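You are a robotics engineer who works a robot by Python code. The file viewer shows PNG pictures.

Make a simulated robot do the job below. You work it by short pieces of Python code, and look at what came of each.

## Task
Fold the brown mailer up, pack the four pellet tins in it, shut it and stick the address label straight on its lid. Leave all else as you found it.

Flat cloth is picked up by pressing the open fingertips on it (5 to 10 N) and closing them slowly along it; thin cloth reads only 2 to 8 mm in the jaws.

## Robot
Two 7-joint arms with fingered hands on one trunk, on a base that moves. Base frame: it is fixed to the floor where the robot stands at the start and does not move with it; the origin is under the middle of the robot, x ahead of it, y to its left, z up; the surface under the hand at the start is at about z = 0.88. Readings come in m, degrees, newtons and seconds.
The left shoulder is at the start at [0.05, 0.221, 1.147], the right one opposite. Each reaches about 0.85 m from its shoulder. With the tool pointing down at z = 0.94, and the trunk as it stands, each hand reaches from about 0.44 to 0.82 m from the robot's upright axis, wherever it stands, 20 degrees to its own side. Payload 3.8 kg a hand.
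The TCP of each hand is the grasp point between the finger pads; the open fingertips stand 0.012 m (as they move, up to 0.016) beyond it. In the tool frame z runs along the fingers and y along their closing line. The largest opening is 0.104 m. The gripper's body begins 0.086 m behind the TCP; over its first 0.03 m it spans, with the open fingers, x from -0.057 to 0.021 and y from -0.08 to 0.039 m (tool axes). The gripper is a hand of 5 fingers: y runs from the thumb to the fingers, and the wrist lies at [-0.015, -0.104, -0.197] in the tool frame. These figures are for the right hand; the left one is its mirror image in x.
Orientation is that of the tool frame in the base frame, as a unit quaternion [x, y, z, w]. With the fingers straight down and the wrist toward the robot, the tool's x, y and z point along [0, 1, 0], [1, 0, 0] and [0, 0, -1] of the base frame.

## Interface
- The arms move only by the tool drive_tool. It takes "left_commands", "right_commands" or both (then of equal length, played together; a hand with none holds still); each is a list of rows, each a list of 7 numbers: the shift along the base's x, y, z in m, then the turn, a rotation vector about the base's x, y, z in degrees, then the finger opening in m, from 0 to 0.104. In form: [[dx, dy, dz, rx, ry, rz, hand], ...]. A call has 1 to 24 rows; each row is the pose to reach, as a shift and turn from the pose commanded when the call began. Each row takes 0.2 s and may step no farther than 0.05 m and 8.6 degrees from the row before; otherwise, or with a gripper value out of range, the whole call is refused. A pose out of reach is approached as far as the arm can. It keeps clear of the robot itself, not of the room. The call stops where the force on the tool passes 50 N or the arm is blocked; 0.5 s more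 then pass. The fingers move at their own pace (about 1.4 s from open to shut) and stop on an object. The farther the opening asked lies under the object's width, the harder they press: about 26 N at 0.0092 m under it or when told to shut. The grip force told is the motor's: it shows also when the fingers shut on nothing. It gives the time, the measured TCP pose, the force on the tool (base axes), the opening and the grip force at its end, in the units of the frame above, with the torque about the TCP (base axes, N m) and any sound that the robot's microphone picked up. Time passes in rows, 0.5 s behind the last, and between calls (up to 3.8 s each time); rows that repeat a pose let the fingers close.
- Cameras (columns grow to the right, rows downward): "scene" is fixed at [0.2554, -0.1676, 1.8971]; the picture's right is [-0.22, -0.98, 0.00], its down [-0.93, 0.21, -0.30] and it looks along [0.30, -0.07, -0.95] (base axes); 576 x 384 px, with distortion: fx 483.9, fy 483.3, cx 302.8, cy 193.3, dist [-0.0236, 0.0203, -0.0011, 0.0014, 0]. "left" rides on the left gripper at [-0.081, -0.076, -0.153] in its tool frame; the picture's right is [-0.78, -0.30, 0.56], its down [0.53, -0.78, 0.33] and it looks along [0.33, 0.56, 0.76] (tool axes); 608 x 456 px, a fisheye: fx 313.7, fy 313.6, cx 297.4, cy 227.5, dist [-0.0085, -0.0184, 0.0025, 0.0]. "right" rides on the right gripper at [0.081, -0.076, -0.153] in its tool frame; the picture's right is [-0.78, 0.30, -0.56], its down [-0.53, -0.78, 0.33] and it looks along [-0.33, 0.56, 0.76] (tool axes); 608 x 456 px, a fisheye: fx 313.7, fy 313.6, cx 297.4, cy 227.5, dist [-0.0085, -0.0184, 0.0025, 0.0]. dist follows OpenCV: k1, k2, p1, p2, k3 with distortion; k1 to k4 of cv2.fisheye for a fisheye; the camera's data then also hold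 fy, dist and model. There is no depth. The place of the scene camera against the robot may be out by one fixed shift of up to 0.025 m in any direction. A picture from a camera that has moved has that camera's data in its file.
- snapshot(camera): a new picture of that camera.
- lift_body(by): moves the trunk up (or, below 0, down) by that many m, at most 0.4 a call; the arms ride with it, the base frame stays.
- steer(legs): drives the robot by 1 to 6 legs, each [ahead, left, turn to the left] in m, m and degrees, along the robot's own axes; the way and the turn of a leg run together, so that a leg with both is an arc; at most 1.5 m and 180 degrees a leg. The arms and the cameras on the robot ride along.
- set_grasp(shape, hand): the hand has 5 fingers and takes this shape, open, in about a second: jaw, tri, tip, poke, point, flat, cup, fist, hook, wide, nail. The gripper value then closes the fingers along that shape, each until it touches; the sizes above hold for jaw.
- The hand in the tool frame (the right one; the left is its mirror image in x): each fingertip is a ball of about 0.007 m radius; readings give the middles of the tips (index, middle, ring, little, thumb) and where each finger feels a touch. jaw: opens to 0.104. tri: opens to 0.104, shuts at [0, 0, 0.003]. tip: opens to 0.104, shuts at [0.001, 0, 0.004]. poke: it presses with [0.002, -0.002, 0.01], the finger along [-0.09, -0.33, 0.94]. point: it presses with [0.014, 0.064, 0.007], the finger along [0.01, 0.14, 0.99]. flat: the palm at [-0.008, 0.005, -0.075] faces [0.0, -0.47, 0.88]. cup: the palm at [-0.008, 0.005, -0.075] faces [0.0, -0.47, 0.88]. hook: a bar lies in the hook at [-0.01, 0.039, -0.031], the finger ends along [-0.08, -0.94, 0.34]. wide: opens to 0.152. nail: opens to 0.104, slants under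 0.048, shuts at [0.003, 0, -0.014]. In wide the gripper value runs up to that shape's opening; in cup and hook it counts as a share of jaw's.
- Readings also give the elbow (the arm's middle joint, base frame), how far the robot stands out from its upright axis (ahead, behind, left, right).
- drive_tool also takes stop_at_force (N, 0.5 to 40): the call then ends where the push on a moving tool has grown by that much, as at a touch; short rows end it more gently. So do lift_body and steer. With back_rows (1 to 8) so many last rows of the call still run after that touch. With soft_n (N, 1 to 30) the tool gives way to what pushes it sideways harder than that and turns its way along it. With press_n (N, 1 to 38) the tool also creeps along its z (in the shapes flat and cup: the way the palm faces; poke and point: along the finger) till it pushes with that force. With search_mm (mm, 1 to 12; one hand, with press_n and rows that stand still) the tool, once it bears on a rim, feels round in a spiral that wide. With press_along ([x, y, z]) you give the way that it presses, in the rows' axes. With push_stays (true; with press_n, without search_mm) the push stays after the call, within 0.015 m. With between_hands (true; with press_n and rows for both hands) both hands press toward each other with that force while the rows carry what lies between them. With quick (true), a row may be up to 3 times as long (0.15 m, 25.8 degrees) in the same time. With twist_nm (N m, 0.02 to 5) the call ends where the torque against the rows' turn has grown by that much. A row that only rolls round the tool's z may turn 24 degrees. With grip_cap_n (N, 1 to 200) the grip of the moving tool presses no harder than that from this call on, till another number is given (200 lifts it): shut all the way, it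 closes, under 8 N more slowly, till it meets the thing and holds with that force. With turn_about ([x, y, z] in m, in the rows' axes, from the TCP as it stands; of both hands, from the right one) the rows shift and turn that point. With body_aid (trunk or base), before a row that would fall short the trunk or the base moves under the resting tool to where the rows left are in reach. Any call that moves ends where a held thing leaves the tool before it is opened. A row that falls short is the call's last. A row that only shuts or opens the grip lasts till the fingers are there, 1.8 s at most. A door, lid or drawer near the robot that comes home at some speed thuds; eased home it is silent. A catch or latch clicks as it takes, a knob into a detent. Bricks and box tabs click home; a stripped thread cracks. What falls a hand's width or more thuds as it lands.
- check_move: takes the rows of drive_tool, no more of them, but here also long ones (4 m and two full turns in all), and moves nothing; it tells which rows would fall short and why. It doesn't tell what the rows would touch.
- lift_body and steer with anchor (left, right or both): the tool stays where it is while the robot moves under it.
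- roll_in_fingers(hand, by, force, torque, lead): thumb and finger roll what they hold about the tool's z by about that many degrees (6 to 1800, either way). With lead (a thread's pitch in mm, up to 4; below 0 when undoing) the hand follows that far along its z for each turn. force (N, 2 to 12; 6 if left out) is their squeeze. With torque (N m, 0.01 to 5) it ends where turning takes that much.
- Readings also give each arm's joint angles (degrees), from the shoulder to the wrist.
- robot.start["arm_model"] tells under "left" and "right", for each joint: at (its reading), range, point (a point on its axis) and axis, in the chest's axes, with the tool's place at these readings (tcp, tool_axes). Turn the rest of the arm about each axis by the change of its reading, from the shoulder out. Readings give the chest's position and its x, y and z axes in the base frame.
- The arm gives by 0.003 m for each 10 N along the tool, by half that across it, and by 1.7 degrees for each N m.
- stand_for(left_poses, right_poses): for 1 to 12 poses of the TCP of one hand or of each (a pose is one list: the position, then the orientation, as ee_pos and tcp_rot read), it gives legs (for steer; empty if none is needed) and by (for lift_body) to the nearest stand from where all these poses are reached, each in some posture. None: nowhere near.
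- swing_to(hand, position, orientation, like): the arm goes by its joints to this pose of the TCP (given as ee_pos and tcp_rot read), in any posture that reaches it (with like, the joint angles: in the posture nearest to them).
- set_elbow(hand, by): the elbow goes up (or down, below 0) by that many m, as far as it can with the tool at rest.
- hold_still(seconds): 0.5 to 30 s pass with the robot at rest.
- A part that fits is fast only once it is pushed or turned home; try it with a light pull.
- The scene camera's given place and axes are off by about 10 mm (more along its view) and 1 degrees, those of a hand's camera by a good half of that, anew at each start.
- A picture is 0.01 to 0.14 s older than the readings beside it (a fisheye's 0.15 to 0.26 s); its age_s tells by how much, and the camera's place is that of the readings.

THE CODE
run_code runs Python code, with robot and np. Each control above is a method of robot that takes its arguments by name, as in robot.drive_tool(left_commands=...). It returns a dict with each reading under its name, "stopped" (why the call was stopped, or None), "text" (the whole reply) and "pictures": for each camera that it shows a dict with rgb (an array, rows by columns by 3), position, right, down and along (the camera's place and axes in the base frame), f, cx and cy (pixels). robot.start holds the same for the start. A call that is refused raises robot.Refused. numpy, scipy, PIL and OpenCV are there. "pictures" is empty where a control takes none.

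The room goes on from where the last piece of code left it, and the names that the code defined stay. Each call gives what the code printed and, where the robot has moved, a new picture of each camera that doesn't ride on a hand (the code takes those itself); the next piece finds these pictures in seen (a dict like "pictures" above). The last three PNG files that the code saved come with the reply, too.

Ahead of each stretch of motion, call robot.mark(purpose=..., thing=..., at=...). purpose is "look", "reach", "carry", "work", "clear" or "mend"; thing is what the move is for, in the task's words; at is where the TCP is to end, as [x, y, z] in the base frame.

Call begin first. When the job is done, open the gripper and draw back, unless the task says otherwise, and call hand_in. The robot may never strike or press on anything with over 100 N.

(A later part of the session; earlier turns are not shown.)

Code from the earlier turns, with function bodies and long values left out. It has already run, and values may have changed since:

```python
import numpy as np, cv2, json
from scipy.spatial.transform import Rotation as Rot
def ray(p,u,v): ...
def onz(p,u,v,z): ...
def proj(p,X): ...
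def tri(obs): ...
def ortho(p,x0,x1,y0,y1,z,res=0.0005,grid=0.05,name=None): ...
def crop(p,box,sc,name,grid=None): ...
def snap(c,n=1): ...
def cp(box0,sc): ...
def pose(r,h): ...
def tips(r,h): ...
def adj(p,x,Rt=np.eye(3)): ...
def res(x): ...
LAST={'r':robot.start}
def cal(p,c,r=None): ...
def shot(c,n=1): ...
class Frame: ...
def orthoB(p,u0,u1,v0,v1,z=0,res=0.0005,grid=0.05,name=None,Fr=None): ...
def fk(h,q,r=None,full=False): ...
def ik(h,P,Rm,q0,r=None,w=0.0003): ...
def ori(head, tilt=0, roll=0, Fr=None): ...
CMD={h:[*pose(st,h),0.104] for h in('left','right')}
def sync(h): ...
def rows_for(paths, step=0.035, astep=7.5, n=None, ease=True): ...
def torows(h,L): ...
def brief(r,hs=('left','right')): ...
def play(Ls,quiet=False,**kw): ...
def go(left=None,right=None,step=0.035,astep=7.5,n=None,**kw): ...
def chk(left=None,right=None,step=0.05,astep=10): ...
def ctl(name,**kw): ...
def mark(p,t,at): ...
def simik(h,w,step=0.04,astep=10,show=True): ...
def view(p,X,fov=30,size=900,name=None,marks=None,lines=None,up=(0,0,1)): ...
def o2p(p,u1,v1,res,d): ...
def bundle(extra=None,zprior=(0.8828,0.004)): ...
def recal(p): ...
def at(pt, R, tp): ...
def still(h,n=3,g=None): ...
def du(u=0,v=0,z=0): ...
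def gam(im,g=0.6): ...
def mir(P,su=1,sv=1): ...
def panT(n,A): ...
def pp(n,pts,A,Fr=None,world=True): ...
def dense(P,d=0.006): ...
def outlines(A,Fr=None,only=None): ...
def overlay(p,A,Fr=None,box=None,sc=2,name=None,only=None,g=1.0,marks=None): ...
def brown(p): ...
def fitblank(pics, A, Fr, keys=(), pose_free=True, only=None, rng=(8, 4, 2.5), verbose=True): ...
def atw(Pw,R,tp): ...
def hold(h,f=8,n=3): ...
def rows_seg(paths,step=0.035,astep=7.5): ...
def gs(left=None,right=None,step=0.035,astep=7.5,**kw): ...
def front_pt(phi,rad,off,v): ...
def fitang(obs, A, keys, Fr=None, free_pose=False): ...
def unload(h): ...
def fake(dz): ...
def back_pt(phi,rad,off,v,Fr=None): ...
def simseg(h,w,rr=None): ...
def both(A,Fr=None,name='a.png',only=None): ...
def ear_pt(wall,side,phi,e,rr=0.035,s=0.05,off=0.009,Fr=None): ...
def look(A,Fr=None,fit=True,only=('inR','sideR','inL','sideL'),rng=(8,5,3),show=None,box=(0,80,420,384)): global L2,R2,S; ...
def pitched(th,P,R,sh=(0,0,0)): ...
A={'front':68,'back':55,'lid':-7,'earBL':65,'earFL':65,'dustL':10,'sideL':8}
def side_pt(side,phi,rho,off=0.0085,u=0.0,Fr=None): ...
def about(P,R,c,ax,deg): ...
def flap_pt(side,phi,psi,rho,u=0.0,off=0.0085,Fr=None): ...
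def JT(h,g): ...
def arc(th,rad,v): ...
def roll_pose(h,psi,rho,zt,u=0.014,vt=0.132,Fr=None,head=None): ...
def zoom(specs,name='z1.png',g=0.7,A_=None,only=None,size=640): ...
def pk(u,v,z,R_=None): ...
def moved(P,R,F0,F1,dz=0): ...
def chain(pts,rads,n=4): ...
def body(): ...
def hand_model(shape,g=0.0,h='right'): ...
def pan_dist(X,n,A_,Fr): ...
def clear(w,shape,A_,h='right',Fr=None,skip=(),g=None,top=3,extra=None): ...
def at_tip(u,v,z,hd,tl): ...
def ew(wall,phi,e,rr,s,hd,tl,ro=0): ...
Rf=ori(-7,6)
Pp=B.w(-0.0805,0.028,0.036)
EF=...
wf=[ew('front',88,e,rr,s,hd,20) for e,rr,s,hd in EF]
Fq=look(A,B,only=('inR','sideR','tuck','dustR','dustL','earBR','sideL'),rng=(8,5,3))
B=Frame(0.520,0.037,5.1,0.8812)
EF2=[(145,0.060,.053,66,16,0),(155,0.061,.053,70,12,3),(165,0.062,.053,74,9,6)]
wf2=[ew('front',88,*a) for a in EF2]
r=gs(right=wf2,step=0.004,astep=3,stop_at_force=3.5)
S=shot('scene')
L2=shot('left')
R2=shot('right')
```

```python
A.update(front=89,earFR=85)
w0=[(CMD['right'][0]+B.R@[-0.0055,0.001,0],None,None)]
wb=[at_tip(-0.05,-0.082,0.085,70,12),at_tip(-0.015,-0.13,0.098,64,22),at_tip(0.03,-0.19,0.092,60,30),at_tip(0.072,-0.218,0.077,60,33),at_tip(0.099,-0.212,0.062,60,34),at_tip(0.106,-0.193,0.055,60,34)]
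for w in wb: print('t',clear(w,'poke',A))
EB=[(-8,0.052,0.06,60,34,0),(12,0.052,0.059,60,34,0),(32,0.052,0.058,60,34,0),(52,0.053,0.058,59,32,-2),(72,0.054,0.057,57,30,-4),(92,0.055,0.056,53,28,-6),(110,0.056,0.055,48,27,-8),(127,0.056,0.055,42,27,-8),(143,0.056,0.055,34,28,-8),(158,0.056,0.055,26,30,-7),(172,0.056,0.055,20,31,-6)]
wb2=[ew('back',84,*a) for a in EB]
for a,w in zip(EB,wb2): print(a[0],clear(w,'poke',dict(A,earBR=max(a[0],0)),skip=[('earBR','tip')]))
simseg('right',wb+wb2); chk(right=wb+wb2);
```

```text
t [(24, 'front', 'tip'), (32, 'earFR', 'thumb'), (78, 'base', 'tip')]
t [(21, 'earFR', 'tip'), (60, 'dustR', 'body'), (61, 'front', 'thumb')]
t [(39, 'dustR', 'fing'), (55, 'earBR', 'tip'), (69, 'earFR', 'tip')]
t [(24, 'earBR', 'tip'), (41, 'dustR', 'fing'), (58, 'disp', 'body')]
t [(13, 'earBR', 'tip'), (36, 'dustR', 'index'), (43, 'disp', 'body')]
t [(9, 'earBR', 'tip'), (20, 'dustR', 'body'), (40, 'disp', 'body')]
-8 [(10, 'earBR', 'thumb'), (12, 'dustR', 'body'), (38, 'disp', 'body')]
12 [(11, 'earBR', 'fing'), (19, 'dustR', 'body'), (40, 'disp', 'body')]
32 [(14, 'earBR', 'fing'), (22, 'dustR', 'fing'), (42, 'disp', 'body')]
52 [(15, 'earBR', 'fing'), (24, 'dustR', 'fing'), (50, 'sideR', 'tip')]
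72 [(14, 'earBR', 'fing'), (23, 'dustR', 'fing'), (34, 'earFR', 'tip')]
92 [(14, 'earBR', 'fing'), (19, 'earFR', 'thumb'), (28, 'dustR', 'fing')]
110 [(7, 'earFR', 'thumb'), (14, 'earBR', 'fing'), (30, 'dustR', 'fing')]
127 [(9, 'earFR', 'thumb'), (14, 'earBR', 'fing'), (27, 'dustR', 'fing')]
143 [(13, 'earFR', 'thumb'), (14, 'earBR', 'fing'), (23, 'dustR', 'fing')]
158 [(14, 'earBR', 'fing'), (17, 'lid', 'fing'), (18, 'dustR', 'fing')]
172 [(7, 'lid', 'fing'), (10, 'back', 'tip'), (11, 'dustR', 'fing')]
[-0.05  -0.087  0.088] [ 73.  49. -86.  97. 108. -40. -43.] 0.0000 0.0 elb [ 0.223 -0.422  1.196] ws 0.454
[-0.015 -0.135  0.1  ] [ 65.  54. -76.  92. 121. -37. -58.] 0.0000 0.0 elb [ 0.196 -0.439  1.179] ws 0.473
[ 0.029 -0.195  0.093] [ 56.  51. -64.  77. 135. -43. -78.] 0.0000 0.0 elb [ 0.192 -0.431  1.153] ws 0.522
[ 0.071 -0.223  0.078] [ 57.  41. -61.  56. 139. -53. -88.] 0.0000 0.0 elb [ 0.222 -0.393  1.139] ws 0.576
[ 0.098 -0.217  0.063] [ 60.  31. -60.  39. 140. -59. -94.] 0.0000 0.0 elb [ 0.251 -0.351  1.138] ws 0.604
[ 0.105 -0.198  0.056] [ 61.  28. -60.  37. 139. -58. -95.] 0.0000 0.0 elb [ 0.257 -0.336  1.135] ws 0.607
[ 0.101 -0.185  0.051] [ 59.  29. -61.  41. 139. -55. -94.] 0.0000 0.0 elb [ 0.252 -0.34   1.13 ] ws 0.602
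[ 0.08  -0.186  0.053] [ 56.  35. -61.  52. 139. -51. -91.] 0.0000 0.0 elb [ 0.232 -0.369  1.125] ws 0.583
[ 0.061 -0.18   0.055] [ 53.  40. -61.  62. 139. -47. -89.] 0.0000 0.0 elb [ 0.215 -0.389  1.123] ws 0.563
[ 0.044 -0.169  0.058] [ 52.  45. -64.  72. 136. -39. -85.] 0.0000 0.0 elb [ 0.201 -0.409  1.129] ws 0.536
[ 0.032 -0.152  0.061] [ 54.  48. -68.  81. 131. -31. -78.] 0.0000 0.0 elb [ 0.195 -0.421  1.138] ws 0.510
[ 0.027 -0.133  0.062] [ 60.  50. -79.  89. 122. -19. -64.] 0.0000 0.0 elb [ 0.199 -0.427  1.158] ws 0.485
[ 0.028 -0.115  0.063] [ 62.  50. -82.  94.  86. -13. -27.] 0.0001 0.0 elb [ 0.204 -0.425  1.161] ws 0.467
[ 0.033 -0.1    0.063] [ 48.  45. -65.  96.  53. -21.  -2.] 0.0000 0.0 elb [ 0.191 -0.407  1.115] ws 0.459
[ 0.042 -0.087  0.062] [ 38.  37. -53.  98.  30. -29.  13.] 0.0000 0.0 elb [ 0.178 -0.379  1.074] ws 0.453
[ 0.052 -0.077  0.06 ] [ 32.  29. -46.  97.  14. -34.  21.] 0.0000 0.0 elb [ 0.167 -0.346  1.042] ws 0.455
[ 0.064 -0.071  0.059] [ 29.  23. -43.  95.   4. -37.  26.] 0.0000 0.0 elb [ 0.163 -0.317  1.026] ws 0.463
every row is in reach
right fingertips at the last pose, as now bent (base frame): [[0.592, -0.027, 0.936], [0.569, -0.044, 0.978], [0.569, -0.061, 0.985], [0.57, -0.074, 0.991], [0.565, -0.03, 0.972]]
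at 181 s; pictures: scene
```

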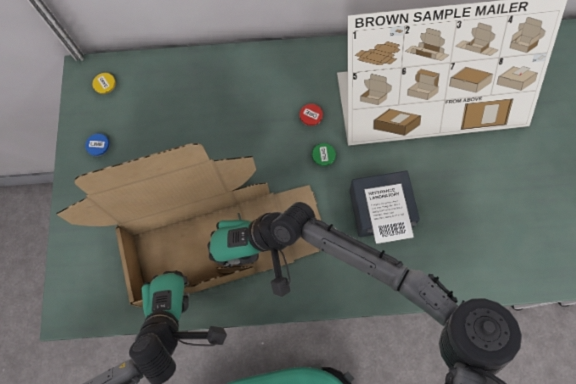

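```python
EB=EB[:7]+[(127,0.056,0.055,44,27,-8),(143,0.056,0.055,39,29,-9),(158,0.056,0.055,35,31,-10),(172,0.056,0.055,32,33,-10)]
wb2=[ew('back',84,*a) for a in EB]
def selfclear(wl_,shl,wr_,shr):
    a,na=hand_model(shl,wl_[2] or 0,'left'); b,nb=hand_model(shr,wr_[2] or 0,'right')
    Xa=wl_[0]+a[:,:3]@wl_[1].T; Xb=wr_[0]+b[:,:3]@wr_[1].T
    D=np.linalg.norm(Xa[:,None]-Xb[None],axis=2)-a[:,3][:,None]-b[:,3][None]; i,j=np.unravel_index(D.argmin(),D.shape); return round(D.min()*1000),str(na[i]),str(nb[j])
for a,w in list(zip(EB,wb2))[6:]: print(a[0],clear(w,'poke',dict(A,earBR=max(a[0],0)),skip=[('earBR','tip')]),selfclear(CMD['left'],'jaw',w,'poke'))
mark('work','brown mailer',w0[0][0])
r=gs(right=w0+w0,step=0.004)
mark('reach','brown mailer',wb[-1][0])
r=gs(right=wb,step=[0.015,0.03,0.035,0.03,0.02,0.012])
Fq=look(A,B,only=('inR','sideR','tuck','dustR','dustL','earBR','sideL'),rng=(5,3))
```

```text
110 [(7, 'earFR', 'thumb'), (14, 'earBR', 'fing'), (30, 'dustR', 'fing')] (86, 'body', 'body')
127 [(10, 'earFR', 'thumb'), (14, 'earBR', 'fing'), (26, 'dustR', 'fing')] (62, 'body', 'body')
143 [(11, 'earFR', 'thumb'), (14, 'earBR', 'fing'), (22, 'dustR', 'fing')] (40, 'body', 'body')
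158 [(14, 'earBR', 'fing'), (15, 'lid', 'fing'), (16, 'dustR', 'fing')] (29, 'body', 'body')
172 [(5, 'lid', 'fing'), (10, 'back', 'tip'), (10, 'dustR', 'fing')] (29, 'body', 'body')
t 182.5 stopped: None
  left box [-0.0793  0.0306  0.0297] err [ 1.7  0.1 -0.2] ang 0.2 F [-1.608   3.3562 16.    ] w 0.0 gf 26.1 q [50.4, 41.1, -77.5, 119.4, 13.9, -78.1, 76.1]
  right box [-0.0621 -0.0774  0.0635] err [ 1.2001 -1.5363 -2.1096] ang 0.6 F [ 0.916  -0.9853  0.1   ] w 0.0 gf 0.1 q [72.5, 44.1, -86.7, 91.7, 111.3, -46.1, -45.6]
  | left_still pressing with: 16
  | left_touch: [[-0.0048, 0.0021, 0.0038], [0.0104, 0.0001, 0.0018], [0.0269, -0.0015, 0.0001], [0.0419, -0.0033, -0.0135], [0.0, -0.0017, 0.0014]]
  | right_touch: [[0.0085, 0.0029, -0.0002], -, -, -, -]
  | right joints allow a turn about the tool's z of: [20.0, -130.0]
t 185.7 stopped: None
  left box [-0.0793  0.0306  0.0296] err [ 1.7  0.1 -0.3] ang 0.2 F [-1.1171  2.1076 15.8   ] w 0.0 gf 26.3 q [50.4, 41.1, -77.5, 119.5, 13.9, -78.2, 76.1]
  right box [ 0.1055 -0.1998  0.0554] err [ 0.3767 -1.361  -0.6543] ang 1.1 F [0.2063 1.1864 0.7   ] w 0.0 gf 0.0 q [61.0, 28.9, -61.4, 38.3, 138.9, -56.7, -94.3]
  | left_still pressing with: 16
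  | left_touch: [[-0.0054, 0.0017, 0.0042], [0.0108, 0.0, 0.0022], [0.0271, -0.0021, 0.0001], [0.042, -0.0029, -0.0126], [0.0005, -0.002, 0.0026]]
  | right joints allow a turn about the tool's z of: [40.0, -10.0]
fit [0.5201 0.037  0.8812] 5.23 {} n 264 med 0.37
at 186 s; pictures: scene, a.png, b.png
```

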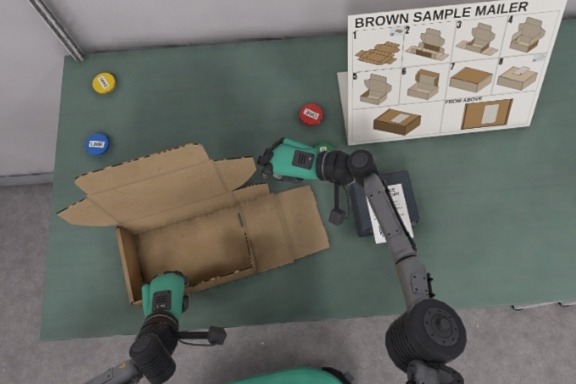

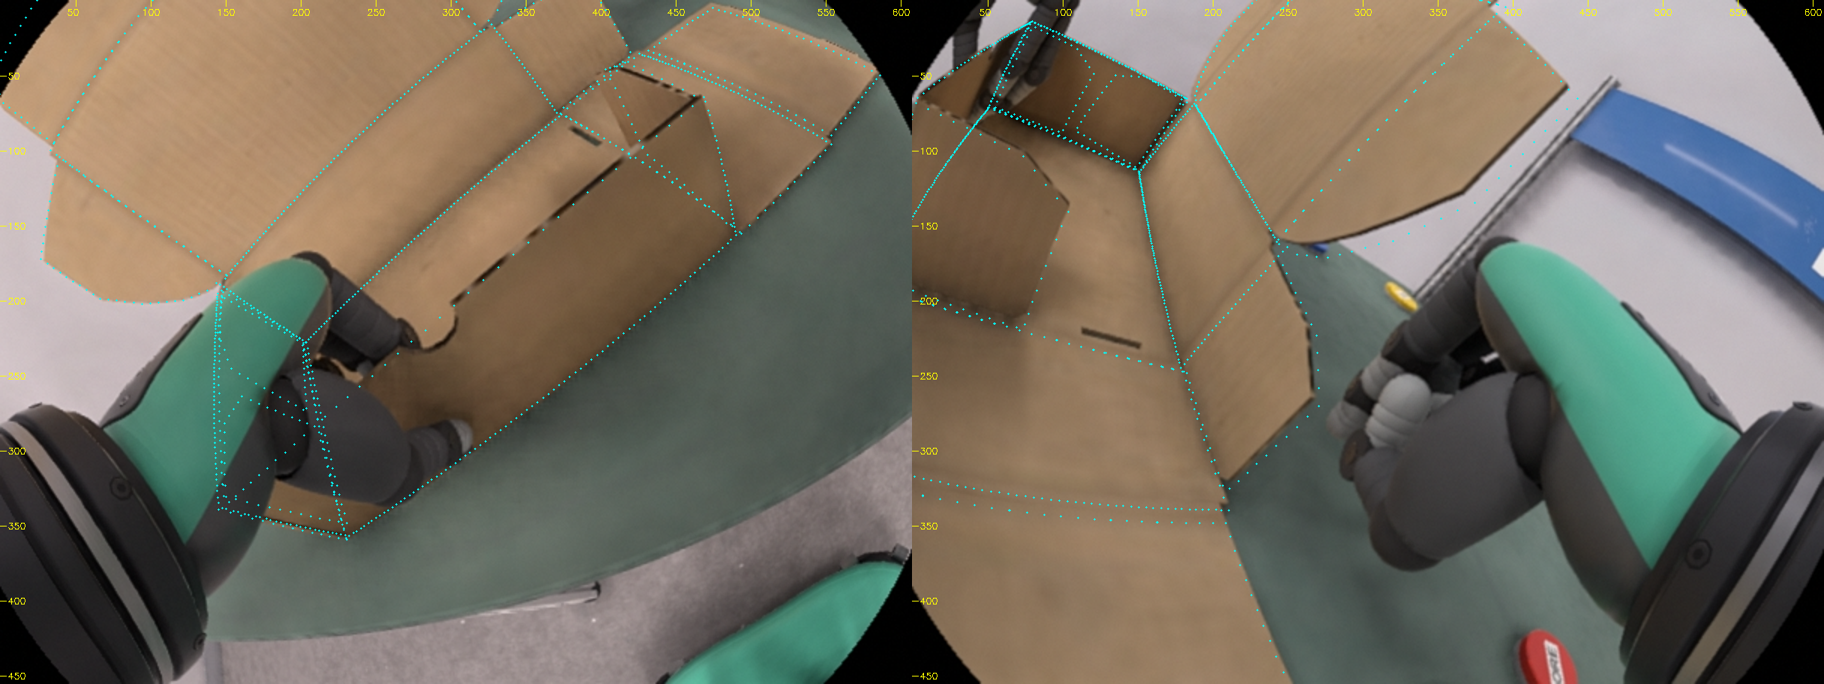

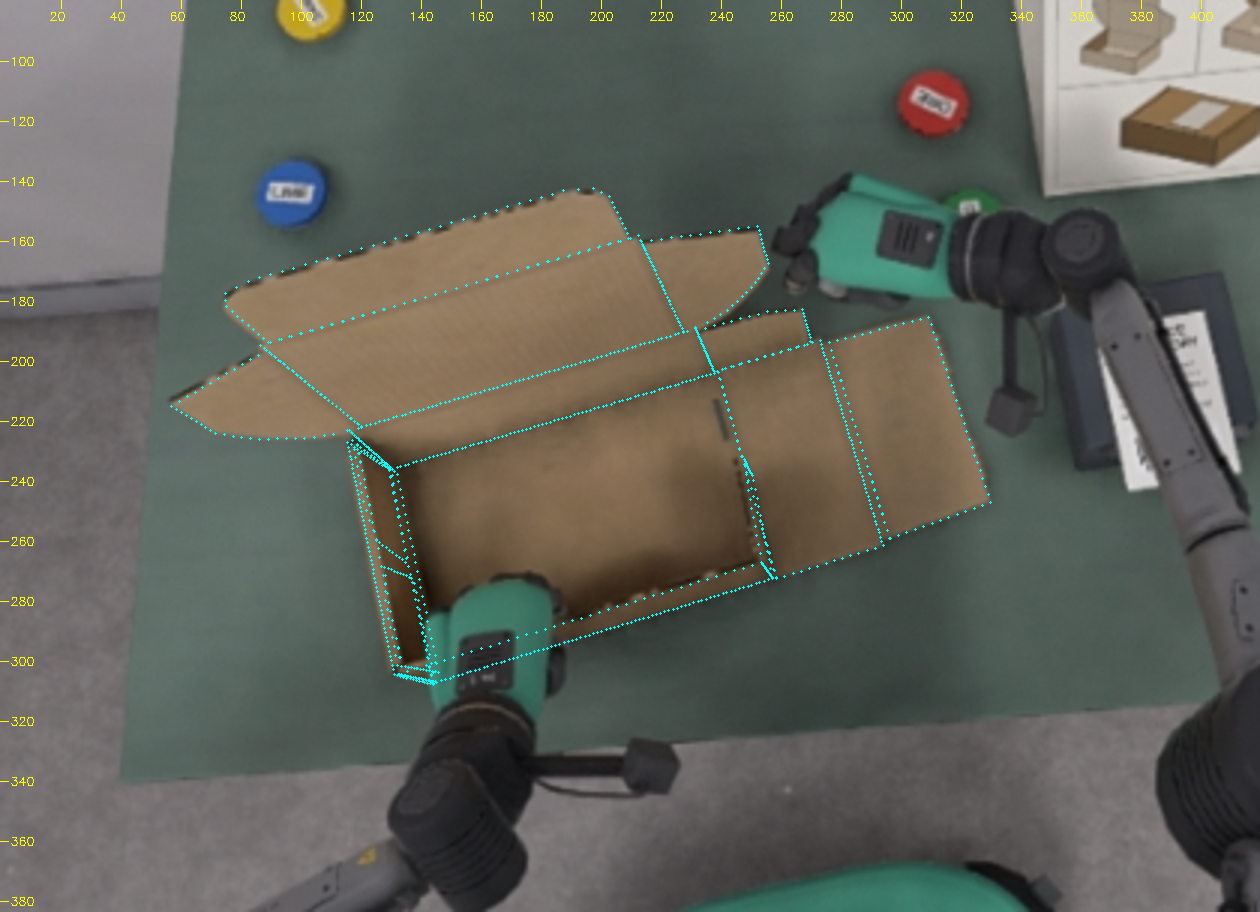

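```python
A['earFR']=90
mark('work','brown mailer',wb2[-1][0])
r=gs(right=wb2[:4],step=0.012)
snap('scene'); S=shot('scene'); _,Fq=fitblank([S],A,B,only=('inR','sideR','sideL','front'),rng=(8,5,3))
if abs(Fq.yaw-B.yaw)<1.8:
    r=gs(right=wb2[4:],step=0.012)
    A['earBR']=170
else: A['earBR']=45
print(B.b(tips(r,'right'))[0])
Fq=look(A,B,only=('inR','sideR','tuck','dustR','dustL','sideL'),rng=(5,3))
```

```text
t 187.8 stopped: None
  left box [-0.0792  0.0305  0.0295] err [ 1.8  0.  -0.4] ang 0.2 F [-0.6386  2.9685 14.9   ] w 0.0 gf 26.3 q [50.4, 41.1, -77.5, 119.4, 13.9, -78.1, 76.1]
  right box [ 0.0444 -0.1711  0.0562] err [ 0.8498 -1.948  -2.007 ] ang 0.7 F [ 0.8875 -0.1796 -0.4   ] w 0.0 gf 0.0 q [51.6, 44.9, -62.4, 72.8, 133.7, -39.3, -83.4]
  | left_still pressing with: 16
  | left_touch: [[-0.0051, 0.0018, 0.004], [0.0095, -0.0004, 0.0018], [0.0274, -0.0013, -0.0001], [0.0418, -0.0028, -0.0134], [-0.0004, -0.0024, 0.0012]]
  | right_touch: [[0.0098, 0.0084, -0.0107], -, -, -, -]
  | right joints allow a turn about the tool's z of: [30.0, -80.0]
fit [0.5197 0.038  0.8812] 5.21 {} n 122 med 0.18
t 191.1 stopped: None
  left box [-0.0791  0.0304  0.0295] err [ 1.9 -0.1 -0.4] ang 0.2 F [-0.1762  2.5257 13.9   ] w 0.0 gf 26.2 q [50.4, 41.0, -77.5, 119.4, 13.9, -78.1, 76.1]
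  right box [ 0.0663 -0.0718  0.0571] err [ 1.2142  0.2906 -1.7973] ang 0.5 F [-2.8511 -0.4483  1.3   ] w 0.0 gf 0.0 q [41.0, 34.3, -58.1, 92.7, 15.9, -23.4, 25.4]
  | left_still pressing with: 16
  | left_touch: [[-0.0049, 0.0016, 0.0037], [0.0103, -0.0001, 0.0018], [0.0267, -0.001, -0.0006], [0.042, -0.0035, -0.0135], [0.0002, -0.0015, 0.0023]]
  | right_touch: [[-0.0029, 0.0028, 0.0102], -, [-0.035, 0.0291, -0.0298], -, -]
  | right joints allow a turn about the tool's z of: [80.0, -20.0]
[ 0.0675 -0.0684  0.0549]
fit [0.5247 0.0379 0.8812] 4.96 {} n 247 med 0.87
at 191 s; pictures: scene, a.png, b.png
```

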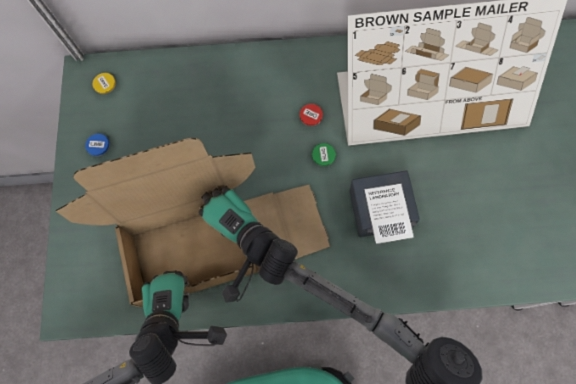

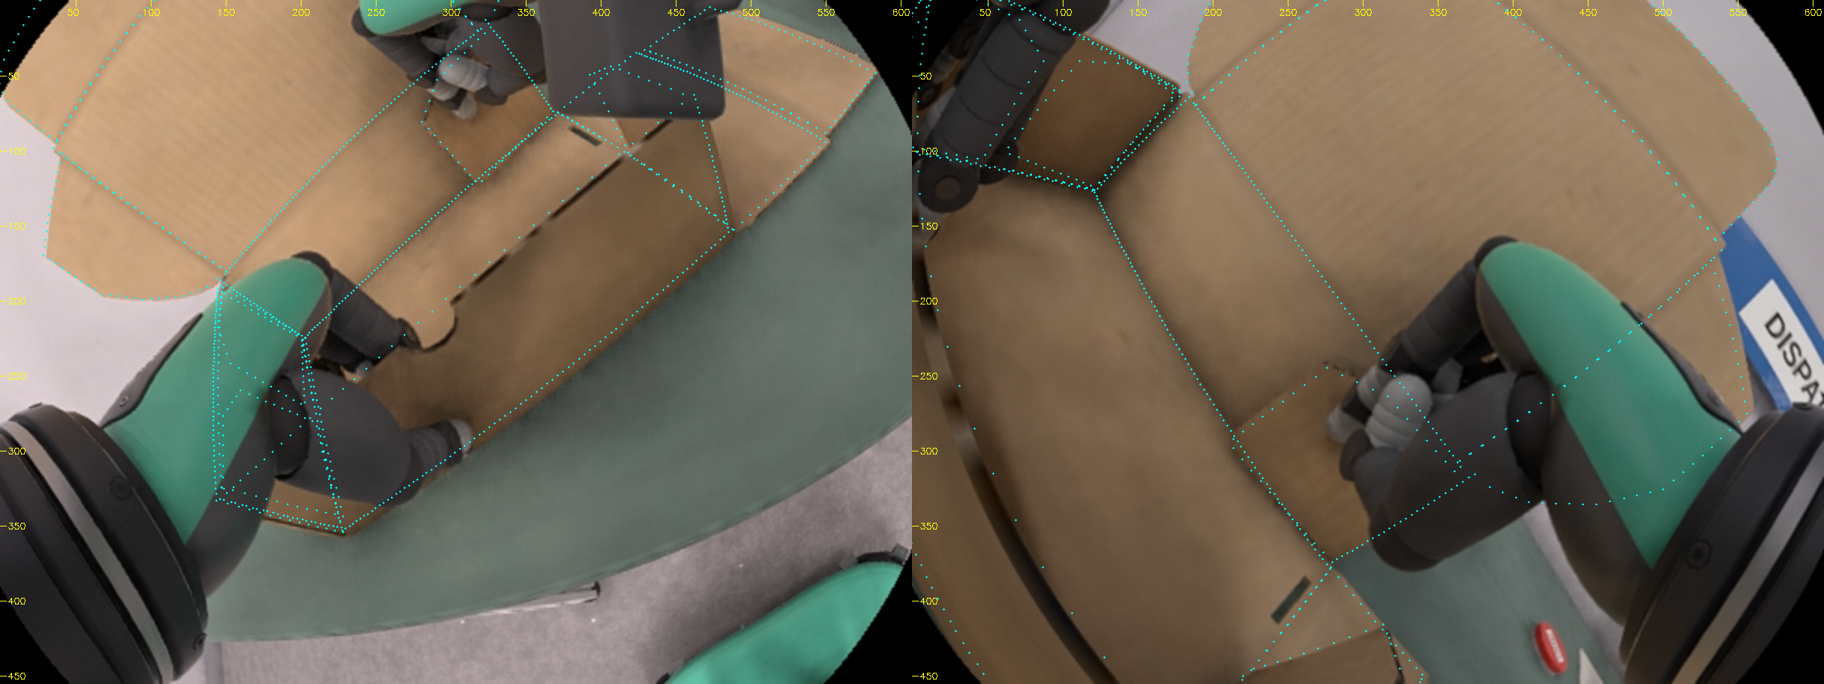

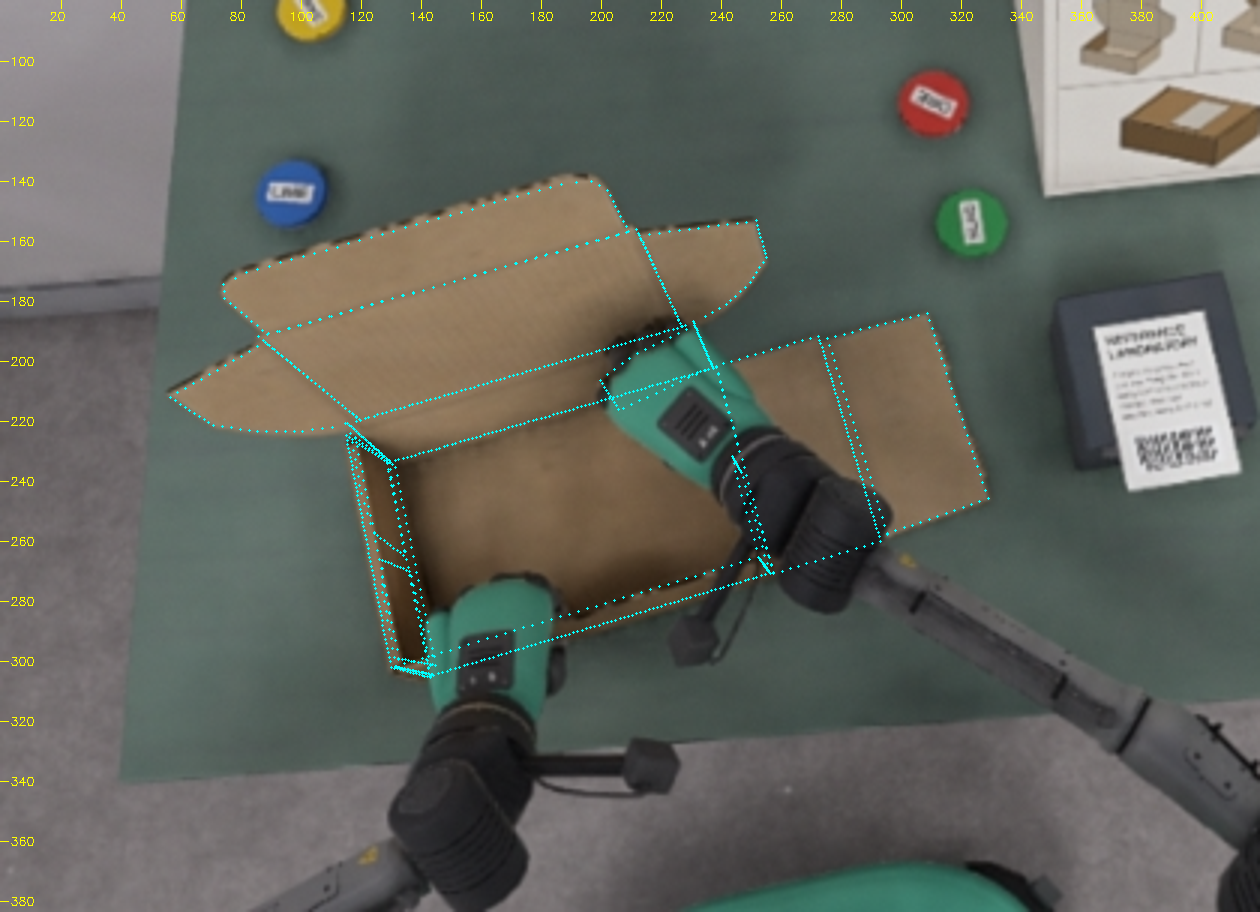

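```python
A.update(earBR=90,earFR=90,back=83)
B2=Frame(0.487,0.045,-8,0.8812)
FRT=np.array([-0.011,0.106,-0.020])
PL,RL_=pose(LAST['r'],'left')
def pitchF(th,P,R,Fr):
    Q=Rot.from_rotvec(Fr.R[:,1]*np.radians(th)).as_matrix(); c=Fr.w(0.079,0,0)
    return c+Q@(P-c),Q@R
def lerpF(F0,F1,t): return Frame(*(F0.o[:2]*(1-t)+F1.o[:2]*t),F0.yaw*(1-t)+F1.yaw*t,F0.o[2])
Zr=lambda d:Rot.from_euler('z',d,degrees=True).as_matrix()
wl=[]
for t,th,ex in [(0.0,1.5,0),(0.35,5,-2),(0.7,10,-3),(1.0,15,-3),(1,18,-3)]:
    Ft=lerpF(B,B2,t); P_,R_=moved(PL,RL_,B,Ft); P_,R_=pitchF(th,P_,Zr(ex)@R_,Ft); wl.append((P_,R_,0.0))
simseg('left',wl)
wr0=[at_tip(0.052,-0.075,0.062,34,31),at_tip(0.035,-0.09,0.09,40,28),at_tip(-0.01,-0.16,0.115,52,22),(B2.w(-0.085,-0.30,0.105),ori(72,16,0,B2),None)]
for w in wr0: print(clear(w,'poke',dict(A,earBR=150)))
Rr=ori(76,16,0,B2)
wr1=[(atw(B2.w(-0.05,-0.295,0.075),Rr,FRT),Rr,None),(atw(B2.w(-0.052,-0.318,0.035),Rr,FRT),Rr,None),(atw(B2.w(-0.052,-0.315,0.0135),Rr,FRT),Rr,None),(atw(B2.w(-0.04,-0.252,0.0125),Rr,FRT),Rr,None)]
Ap=dict(A,pitch=17,dz=0.079*np.sin(np.radians(17)))
print('flat at change',clear(wr0[-1],'flat',A,Fr=B),clear(wr0[-1],'flat',Ap,Fr=B2))
for w in wr1: print(clear(w,'flat',Ap,Fr=B2,top=4))
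simseg('right',wr0+wr1)
```

```text
[-0.078  0.03   0.034] [ 51.  41. -77. 119.  17. -78.  75.] 0.0000 0.0 elb [0.204 0.391 1.11 ] ws 0.368
[-0.085  0.04   0.043] [ 53.  45. -75. 121.  25. -74.  67.] 0.0000 0.0 elb [0.199 0.408 1.125] ws 0.359
[-0.088  0.049  0.057] [ 56.  48. -73. 120.  37. -72.  58.] 0.0000 0.0 elb [0.199 0.418 1.14 ] ws 0.361
[-0.09   0.055  0.069] [ 58.  48. -71. 118.  48. -73.  50.] 0.0000 0.0 elb [0.203 0.42  1.15 ] ws 0.370
[-0.086  0.055  0.077] [ 60.  46. -70. 116.  52. -75.  48.] 0.0000 0.0 elb [0.212 0.414 1.153] ws 0.382
[(-2, 'earBR', 'tip'), (15, 'dustR', 'fing'), (15, 'earFR', 'thumb')]
[(25, 'earBR', 'tip'), (28, 'dustR', 'fing'), (30, 'lid', 'fing')]
[(51, 'earFR', 'tip'), (65, 'dustR', 'fing'), (81, 'front', 'tip')]
[(96, 'label', 'fing'), (97, 'table', 'tip'), (114, 'disp', 'fing')]
flat at change [(100, 'front', 'tip1'), (101, 'earFR', 'tip1'), (123, 'label', 'body')] [(88, 'earFR', 'tip1'), (89, 'front', 'tip1'), (97, 'inR', 'tip0')]
[(25, 'inR', 'tip0'), (30, 'label', 'fing3'), (55, 'disp', 'tip3'), (66, 'table', 'tip0')]
[(26, 'inR', 'tip1'), (26, 'table', 'tip0'), (28, 'label', 'tip3'), (53, 'disp', 'tip3')]
[(4, 'table', 'tip0'), (31, 'inR', 'tip1'), (40, 'label', 'fing3'), (53, 'disp', 'tip3')]
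[(0, 'inR', 'tip2'), (3, 'table', 'tip0'), (33, 'label', 'body'), (40, 'topR', 'tip1')]
[ 0.049 -0.079  0.063] [ 47.  41. -65.  94.  34. -19.  25.] 0.0000 0.0 elb [ 0.197 -0.391  1.103] ws 0.467
[ 0.033 -0.095  0.092] [ 59.  48. -74.  98.  58. -18.  10.] 0.0000 0.0 elb [ 0.204 -0.419  1.15 ] ws 0.453
[-0.011 -0.165  0.117] [ 51.  57. -58. 100.  99. -36. -36.] 0.0000 0.0 elb [ 0.164 -0.454  1.158] ws 0.445
[-0.183 -0.262  0.105] [ 50.  95. -70. 123. 134. -33. -70.] 0.0000 0.0 elb [ 0.029 -0.514  1.268] ws 0.351
[-0.201 -0.346  0.027] [  45.   92.  -77.  104.  152.  -43. -102.] 0.0000 0.0 elb [ 0.037 -0.514  1.254] ws 0.429
[-0.209 -0.368 -0.013] [  42.   88.  -79.   96.  157.  -45. -111.] 0.0000 0.0 elb [ 0.047 -0.512  1.238] ws 0.459
[-0.208 -0.365 -0.035] [  41.   86.  -80.   94.  158.  -44. -114.] 0.0000 0.0 elb [ 0.055 -0.51   1.226] ws 0.468
[-0.182 -0.306 -0.036] [  44.   81.  -81.   99.  150.  -36. -104.] 0.0000 0.0 elb [ 0.073 -0.505  1.21 ] ws 0.450
at 191 s; pictures: none, as the robot has not moved
```

```python
chk(right=wr0+wr1); chk(left=wl)
mark('clear','brown mailer',wr0[-1][0])
r=gs(right=wr0,step=[0.012,0.02,0.035,0.04])
r=ctl('set_grasp',shape='flat',hand='right'); CMD['right'][2]=0.104
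print(r['right_fingertips'])
Fq=look(A,B,only=('inR','sideR','front','sideL'),rng=(5,3))
```

```text
every row is in reach
right fingertips at the last pose, as now bent (base frame): [[0.366, -0.282, 0.842], [0.369, -0.303, 0.889], [0.381, -0.315, 0.895], [0.392, -0.321, 0.901], [0.356, -0.296, 0.883]]
every row is in reach
left fingertips at the last pose, as now bent (base frame): [[0.433, 0.077, 0.944], [0.437, 0.092, 0.944], [0.441, 0.108, 0.947], [0.448, 0.123, 0.958], [0.424, 0.085, 0.948]]
t 194.0 stopped: None
  left box [-0.0791  0.0303  0.0293] err [ 1.9 -0.2 -0.6] ang 0.2 F [-0.3576  2.7426 15.2   ] w 0.0 gf 25.9 q [50.4, 41.0, -77.5, 119.4, 13.8, -78.1, 76.1]
  right box [-0.1814 -0.2633  0.1041] err [ 1.6247 -1.1493 -0.9   ] ang 0.5 F [-0.996   0.0889 -0.2   ] w 0.0 gf 0.1 q [56.6, 94.7, -77.0, 122.8, 132.2, -33.4, -69.3]
  | left_still pressing with: 16
  | left_touch: [[-0.0051, 0.0023, 0.0041], [0.0098, -0.0004, 0.0018], [0.0272, -0.0019, -0.0007], [0.0425, -0.0033, -0.0132], [0.0001, -0.0021, 0.0019]]
  | right joints allow a turn about the tool's z of: [20.0, -160.0]
t 194.9 stopped: None
  left box [-0.0796  0.0303  0.029 ] err [ 1.4 -0.2 -0.9] ang 0.2 F [-0.4269  0.8413 16.6   ] w 0.0 gf 26.3 q [50.3, 41.1, -77.5, 119.4, 13.7, -78.0, 76.2]
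  right box [-0.1817 -0.2636  0.1041] err [ 1.4247 -1.4493 -0.9   ] ang 0.6 F [0.4429 0.4625 0.3   ] w 0.0 gf 0.1 q [56.6, 94.6, -76.8, 122.6, 132.0, -33.8, -69.1]
  | left_still pressing with: 16
  | left_touch: [[-0.0048, 0.0019, 0.0033], [0.0104, 0.0006, 0.0021], [0.0264, -0.0025, 0.0002], [0.0419, -0.0034, -0.0129], [-0.0002, -0.0019, 0.0019]]
[[0.0098, 0.094, -0.0213], [-0.0115, 0.1033, -0.0162], [-0.0322, 0.0924, -0.0179], [-0.0571, 0.0645, -0.0273], [0.0431, 0.0552, -0.0462]]
fit [0.5199 0.0372 0.8812] 5.82 {} n 175 med 0.58
at 195 s; pictures: scene, a.png, b.png
```

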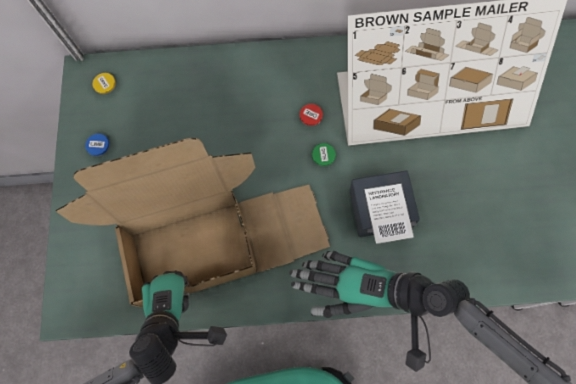

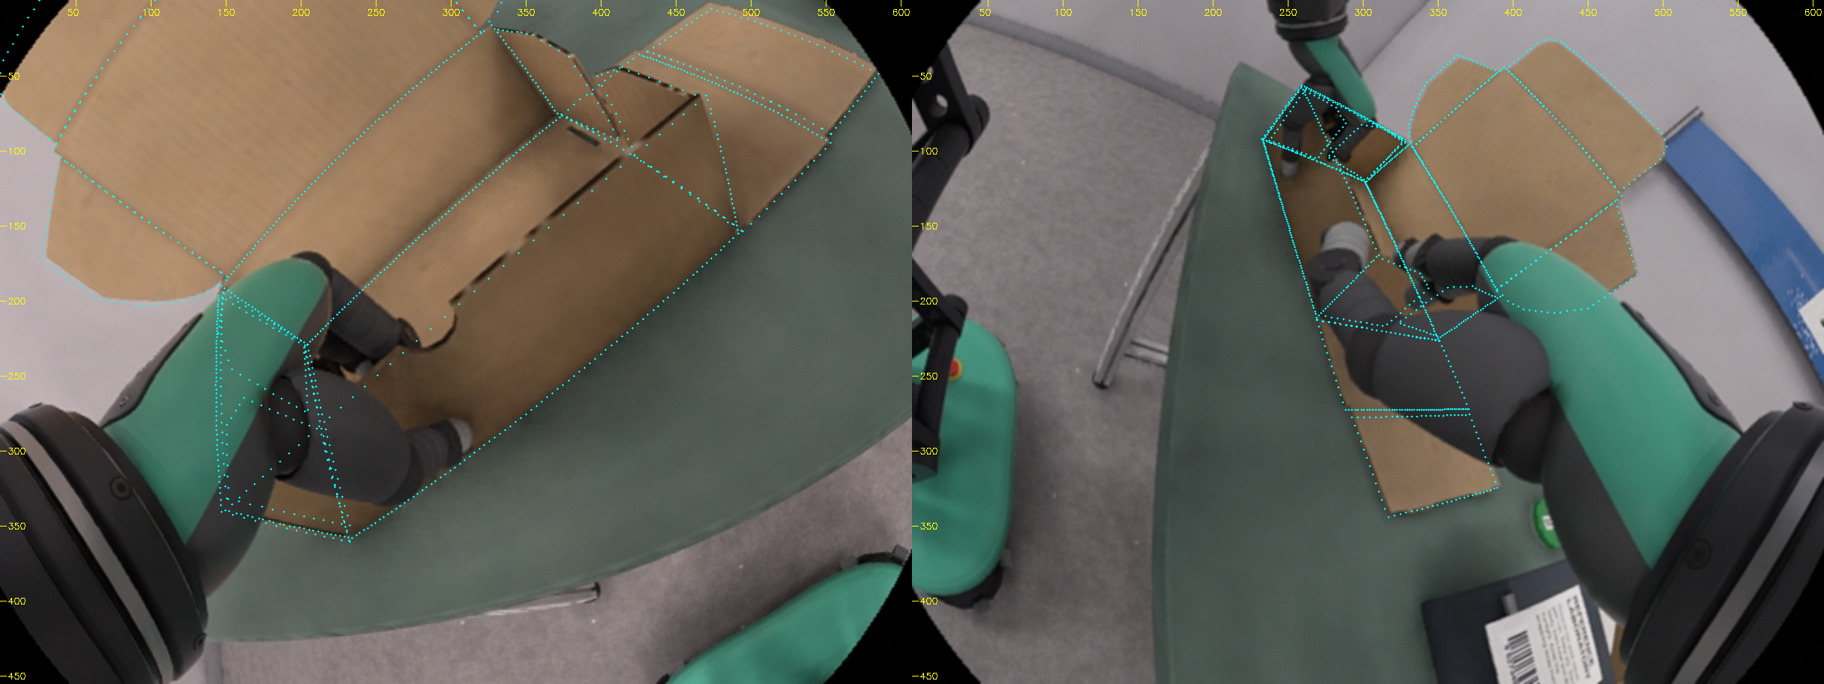

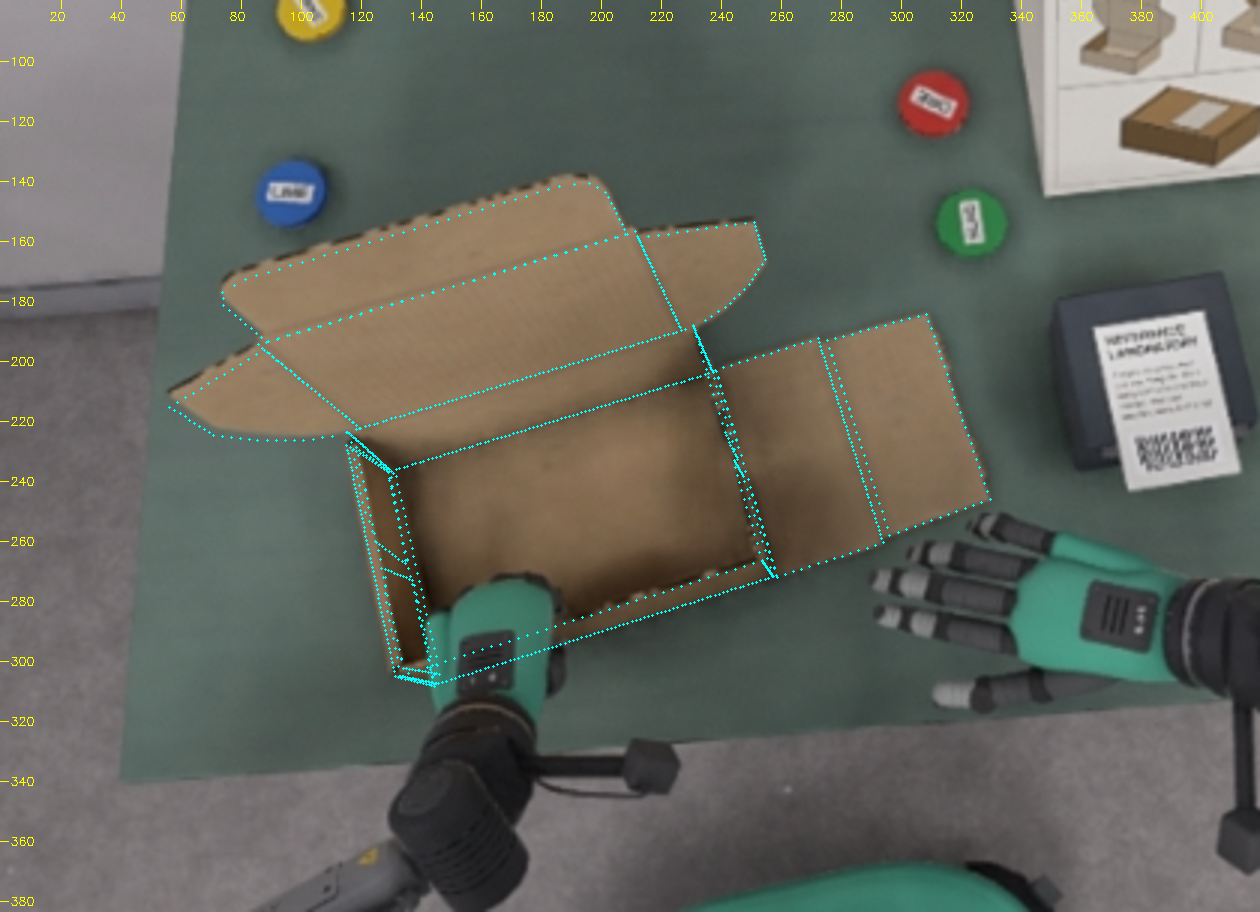

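```python
unload('left')
wr=[wr1[0],wr1[0],wr1[1],(atw(B2.w(-0.052,-0.322,0.017),Rr,FRT),Rr,None)]
wr=[(atw(B2.w(-0.05,-0.25,0.125),Rr,FRT),Rr,None),(atw(B2.w(-0.05,-0.29,0.09),Rr,FRT),Rr,None),(atw(B2.w(-0.052,-0.315,0.055),Rr,FRT),Rr,None),(atw(B2.w(-0.052,-0.322,0.03),Rr,FRT),Rr,None),(atw(B2.w(-0.052,-0.322,0.017),Rr,FRT),Rr,None)]
mark('carry','brown mailer',wl[-1][0])
r=gs(left=wl,right=wr,step=0.025,astep=4)
print(r['right_fingertips']); print(B2.b(tips(r,'right')))
snap('scene'); S=shot('scene'); L2=shot('left'); R2=shot('right')
Aq,Fq=fitblank([S,R2],Ap,B2,only=('inR','sideR','front','sideL','tuck','dustR','dustL'),keys=('pitch','dz','roll','lid'),rng=(12,8,5,3))
both(Aq,Fq); overlay(S,Aq,Fq,box=(0,80,420,384),sc=3,name='b.png');
print(B2.b(pp('inR',[(-0.0734,-0.284),(-0.02,-0.284),(0.0734,-0.284)],Aq,Fq)))
```

```text
t 198.0 stopped: None
  left box [-0.0862  0.0542  0.0778] err [-0.2699 -0.4226  0.8836] ang 0.6 F [ 0.1885  0.9872 -0.3   ] w 0.0 gf 26.5 q [60.7, 46.5, -70.9, 116.0, 52.3, -75.7, 49.3]
  right box [-0.2077 -0.3731 -0.032 ] err [ 1.9117 -1.2285 -0.5572] ang 0.8 F [ 0.5443 -0.651  -0.3   ] w 0.096 gf 0.1 q [47.8, 86.7, -87.2, 93.9, 158.3, -44.2, -114.2]
  | left_touch: [[-0.0073, 0.0031, 0.004], [0.0101, 0.0, 0.0025], [0.0271, -0.0044, -0.0001], -, [0.0, -0.0003, 0.002]]
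  | left joints allow a turn about the tool's z of: [200.0, -140.0]
  | right joints allow a turn about the tool's z of: [10.0, -120.0]
[[0.0127, 0.0958, -0.0236], [-0.011, 0.1062, -0.0191], [-0.0322, 0.0972, -0.0248], [-0.055, 0.0751, -0.0359], [0.0423, 0.0561, -0.047]]
[[-0.0757 -0.327   0.016 ]
 [-0.05   -0.3219  0.0145]
 [-0.0319 -0.3369  0.0178]
 [-0.0157 -0.366   0.0228]
 [-0.1153 -0.363   0.0278]]
fit [0.4939 0.0455 0.8812] -5.84 {'pitch': np.float64(16.3), 'dz': np.float64(0.0), 'roll': np.float64(-0.0), 'lid': np.float64(1.3)} n 311 med 0.32
[[-0.0529 -0.285   0.0509]
 [-0.0017 -0.2831  0.0359]
 [ 0.0879 -0.2797  0.0097]]
at 198 s; pictures: scene, a.png, b.png
```

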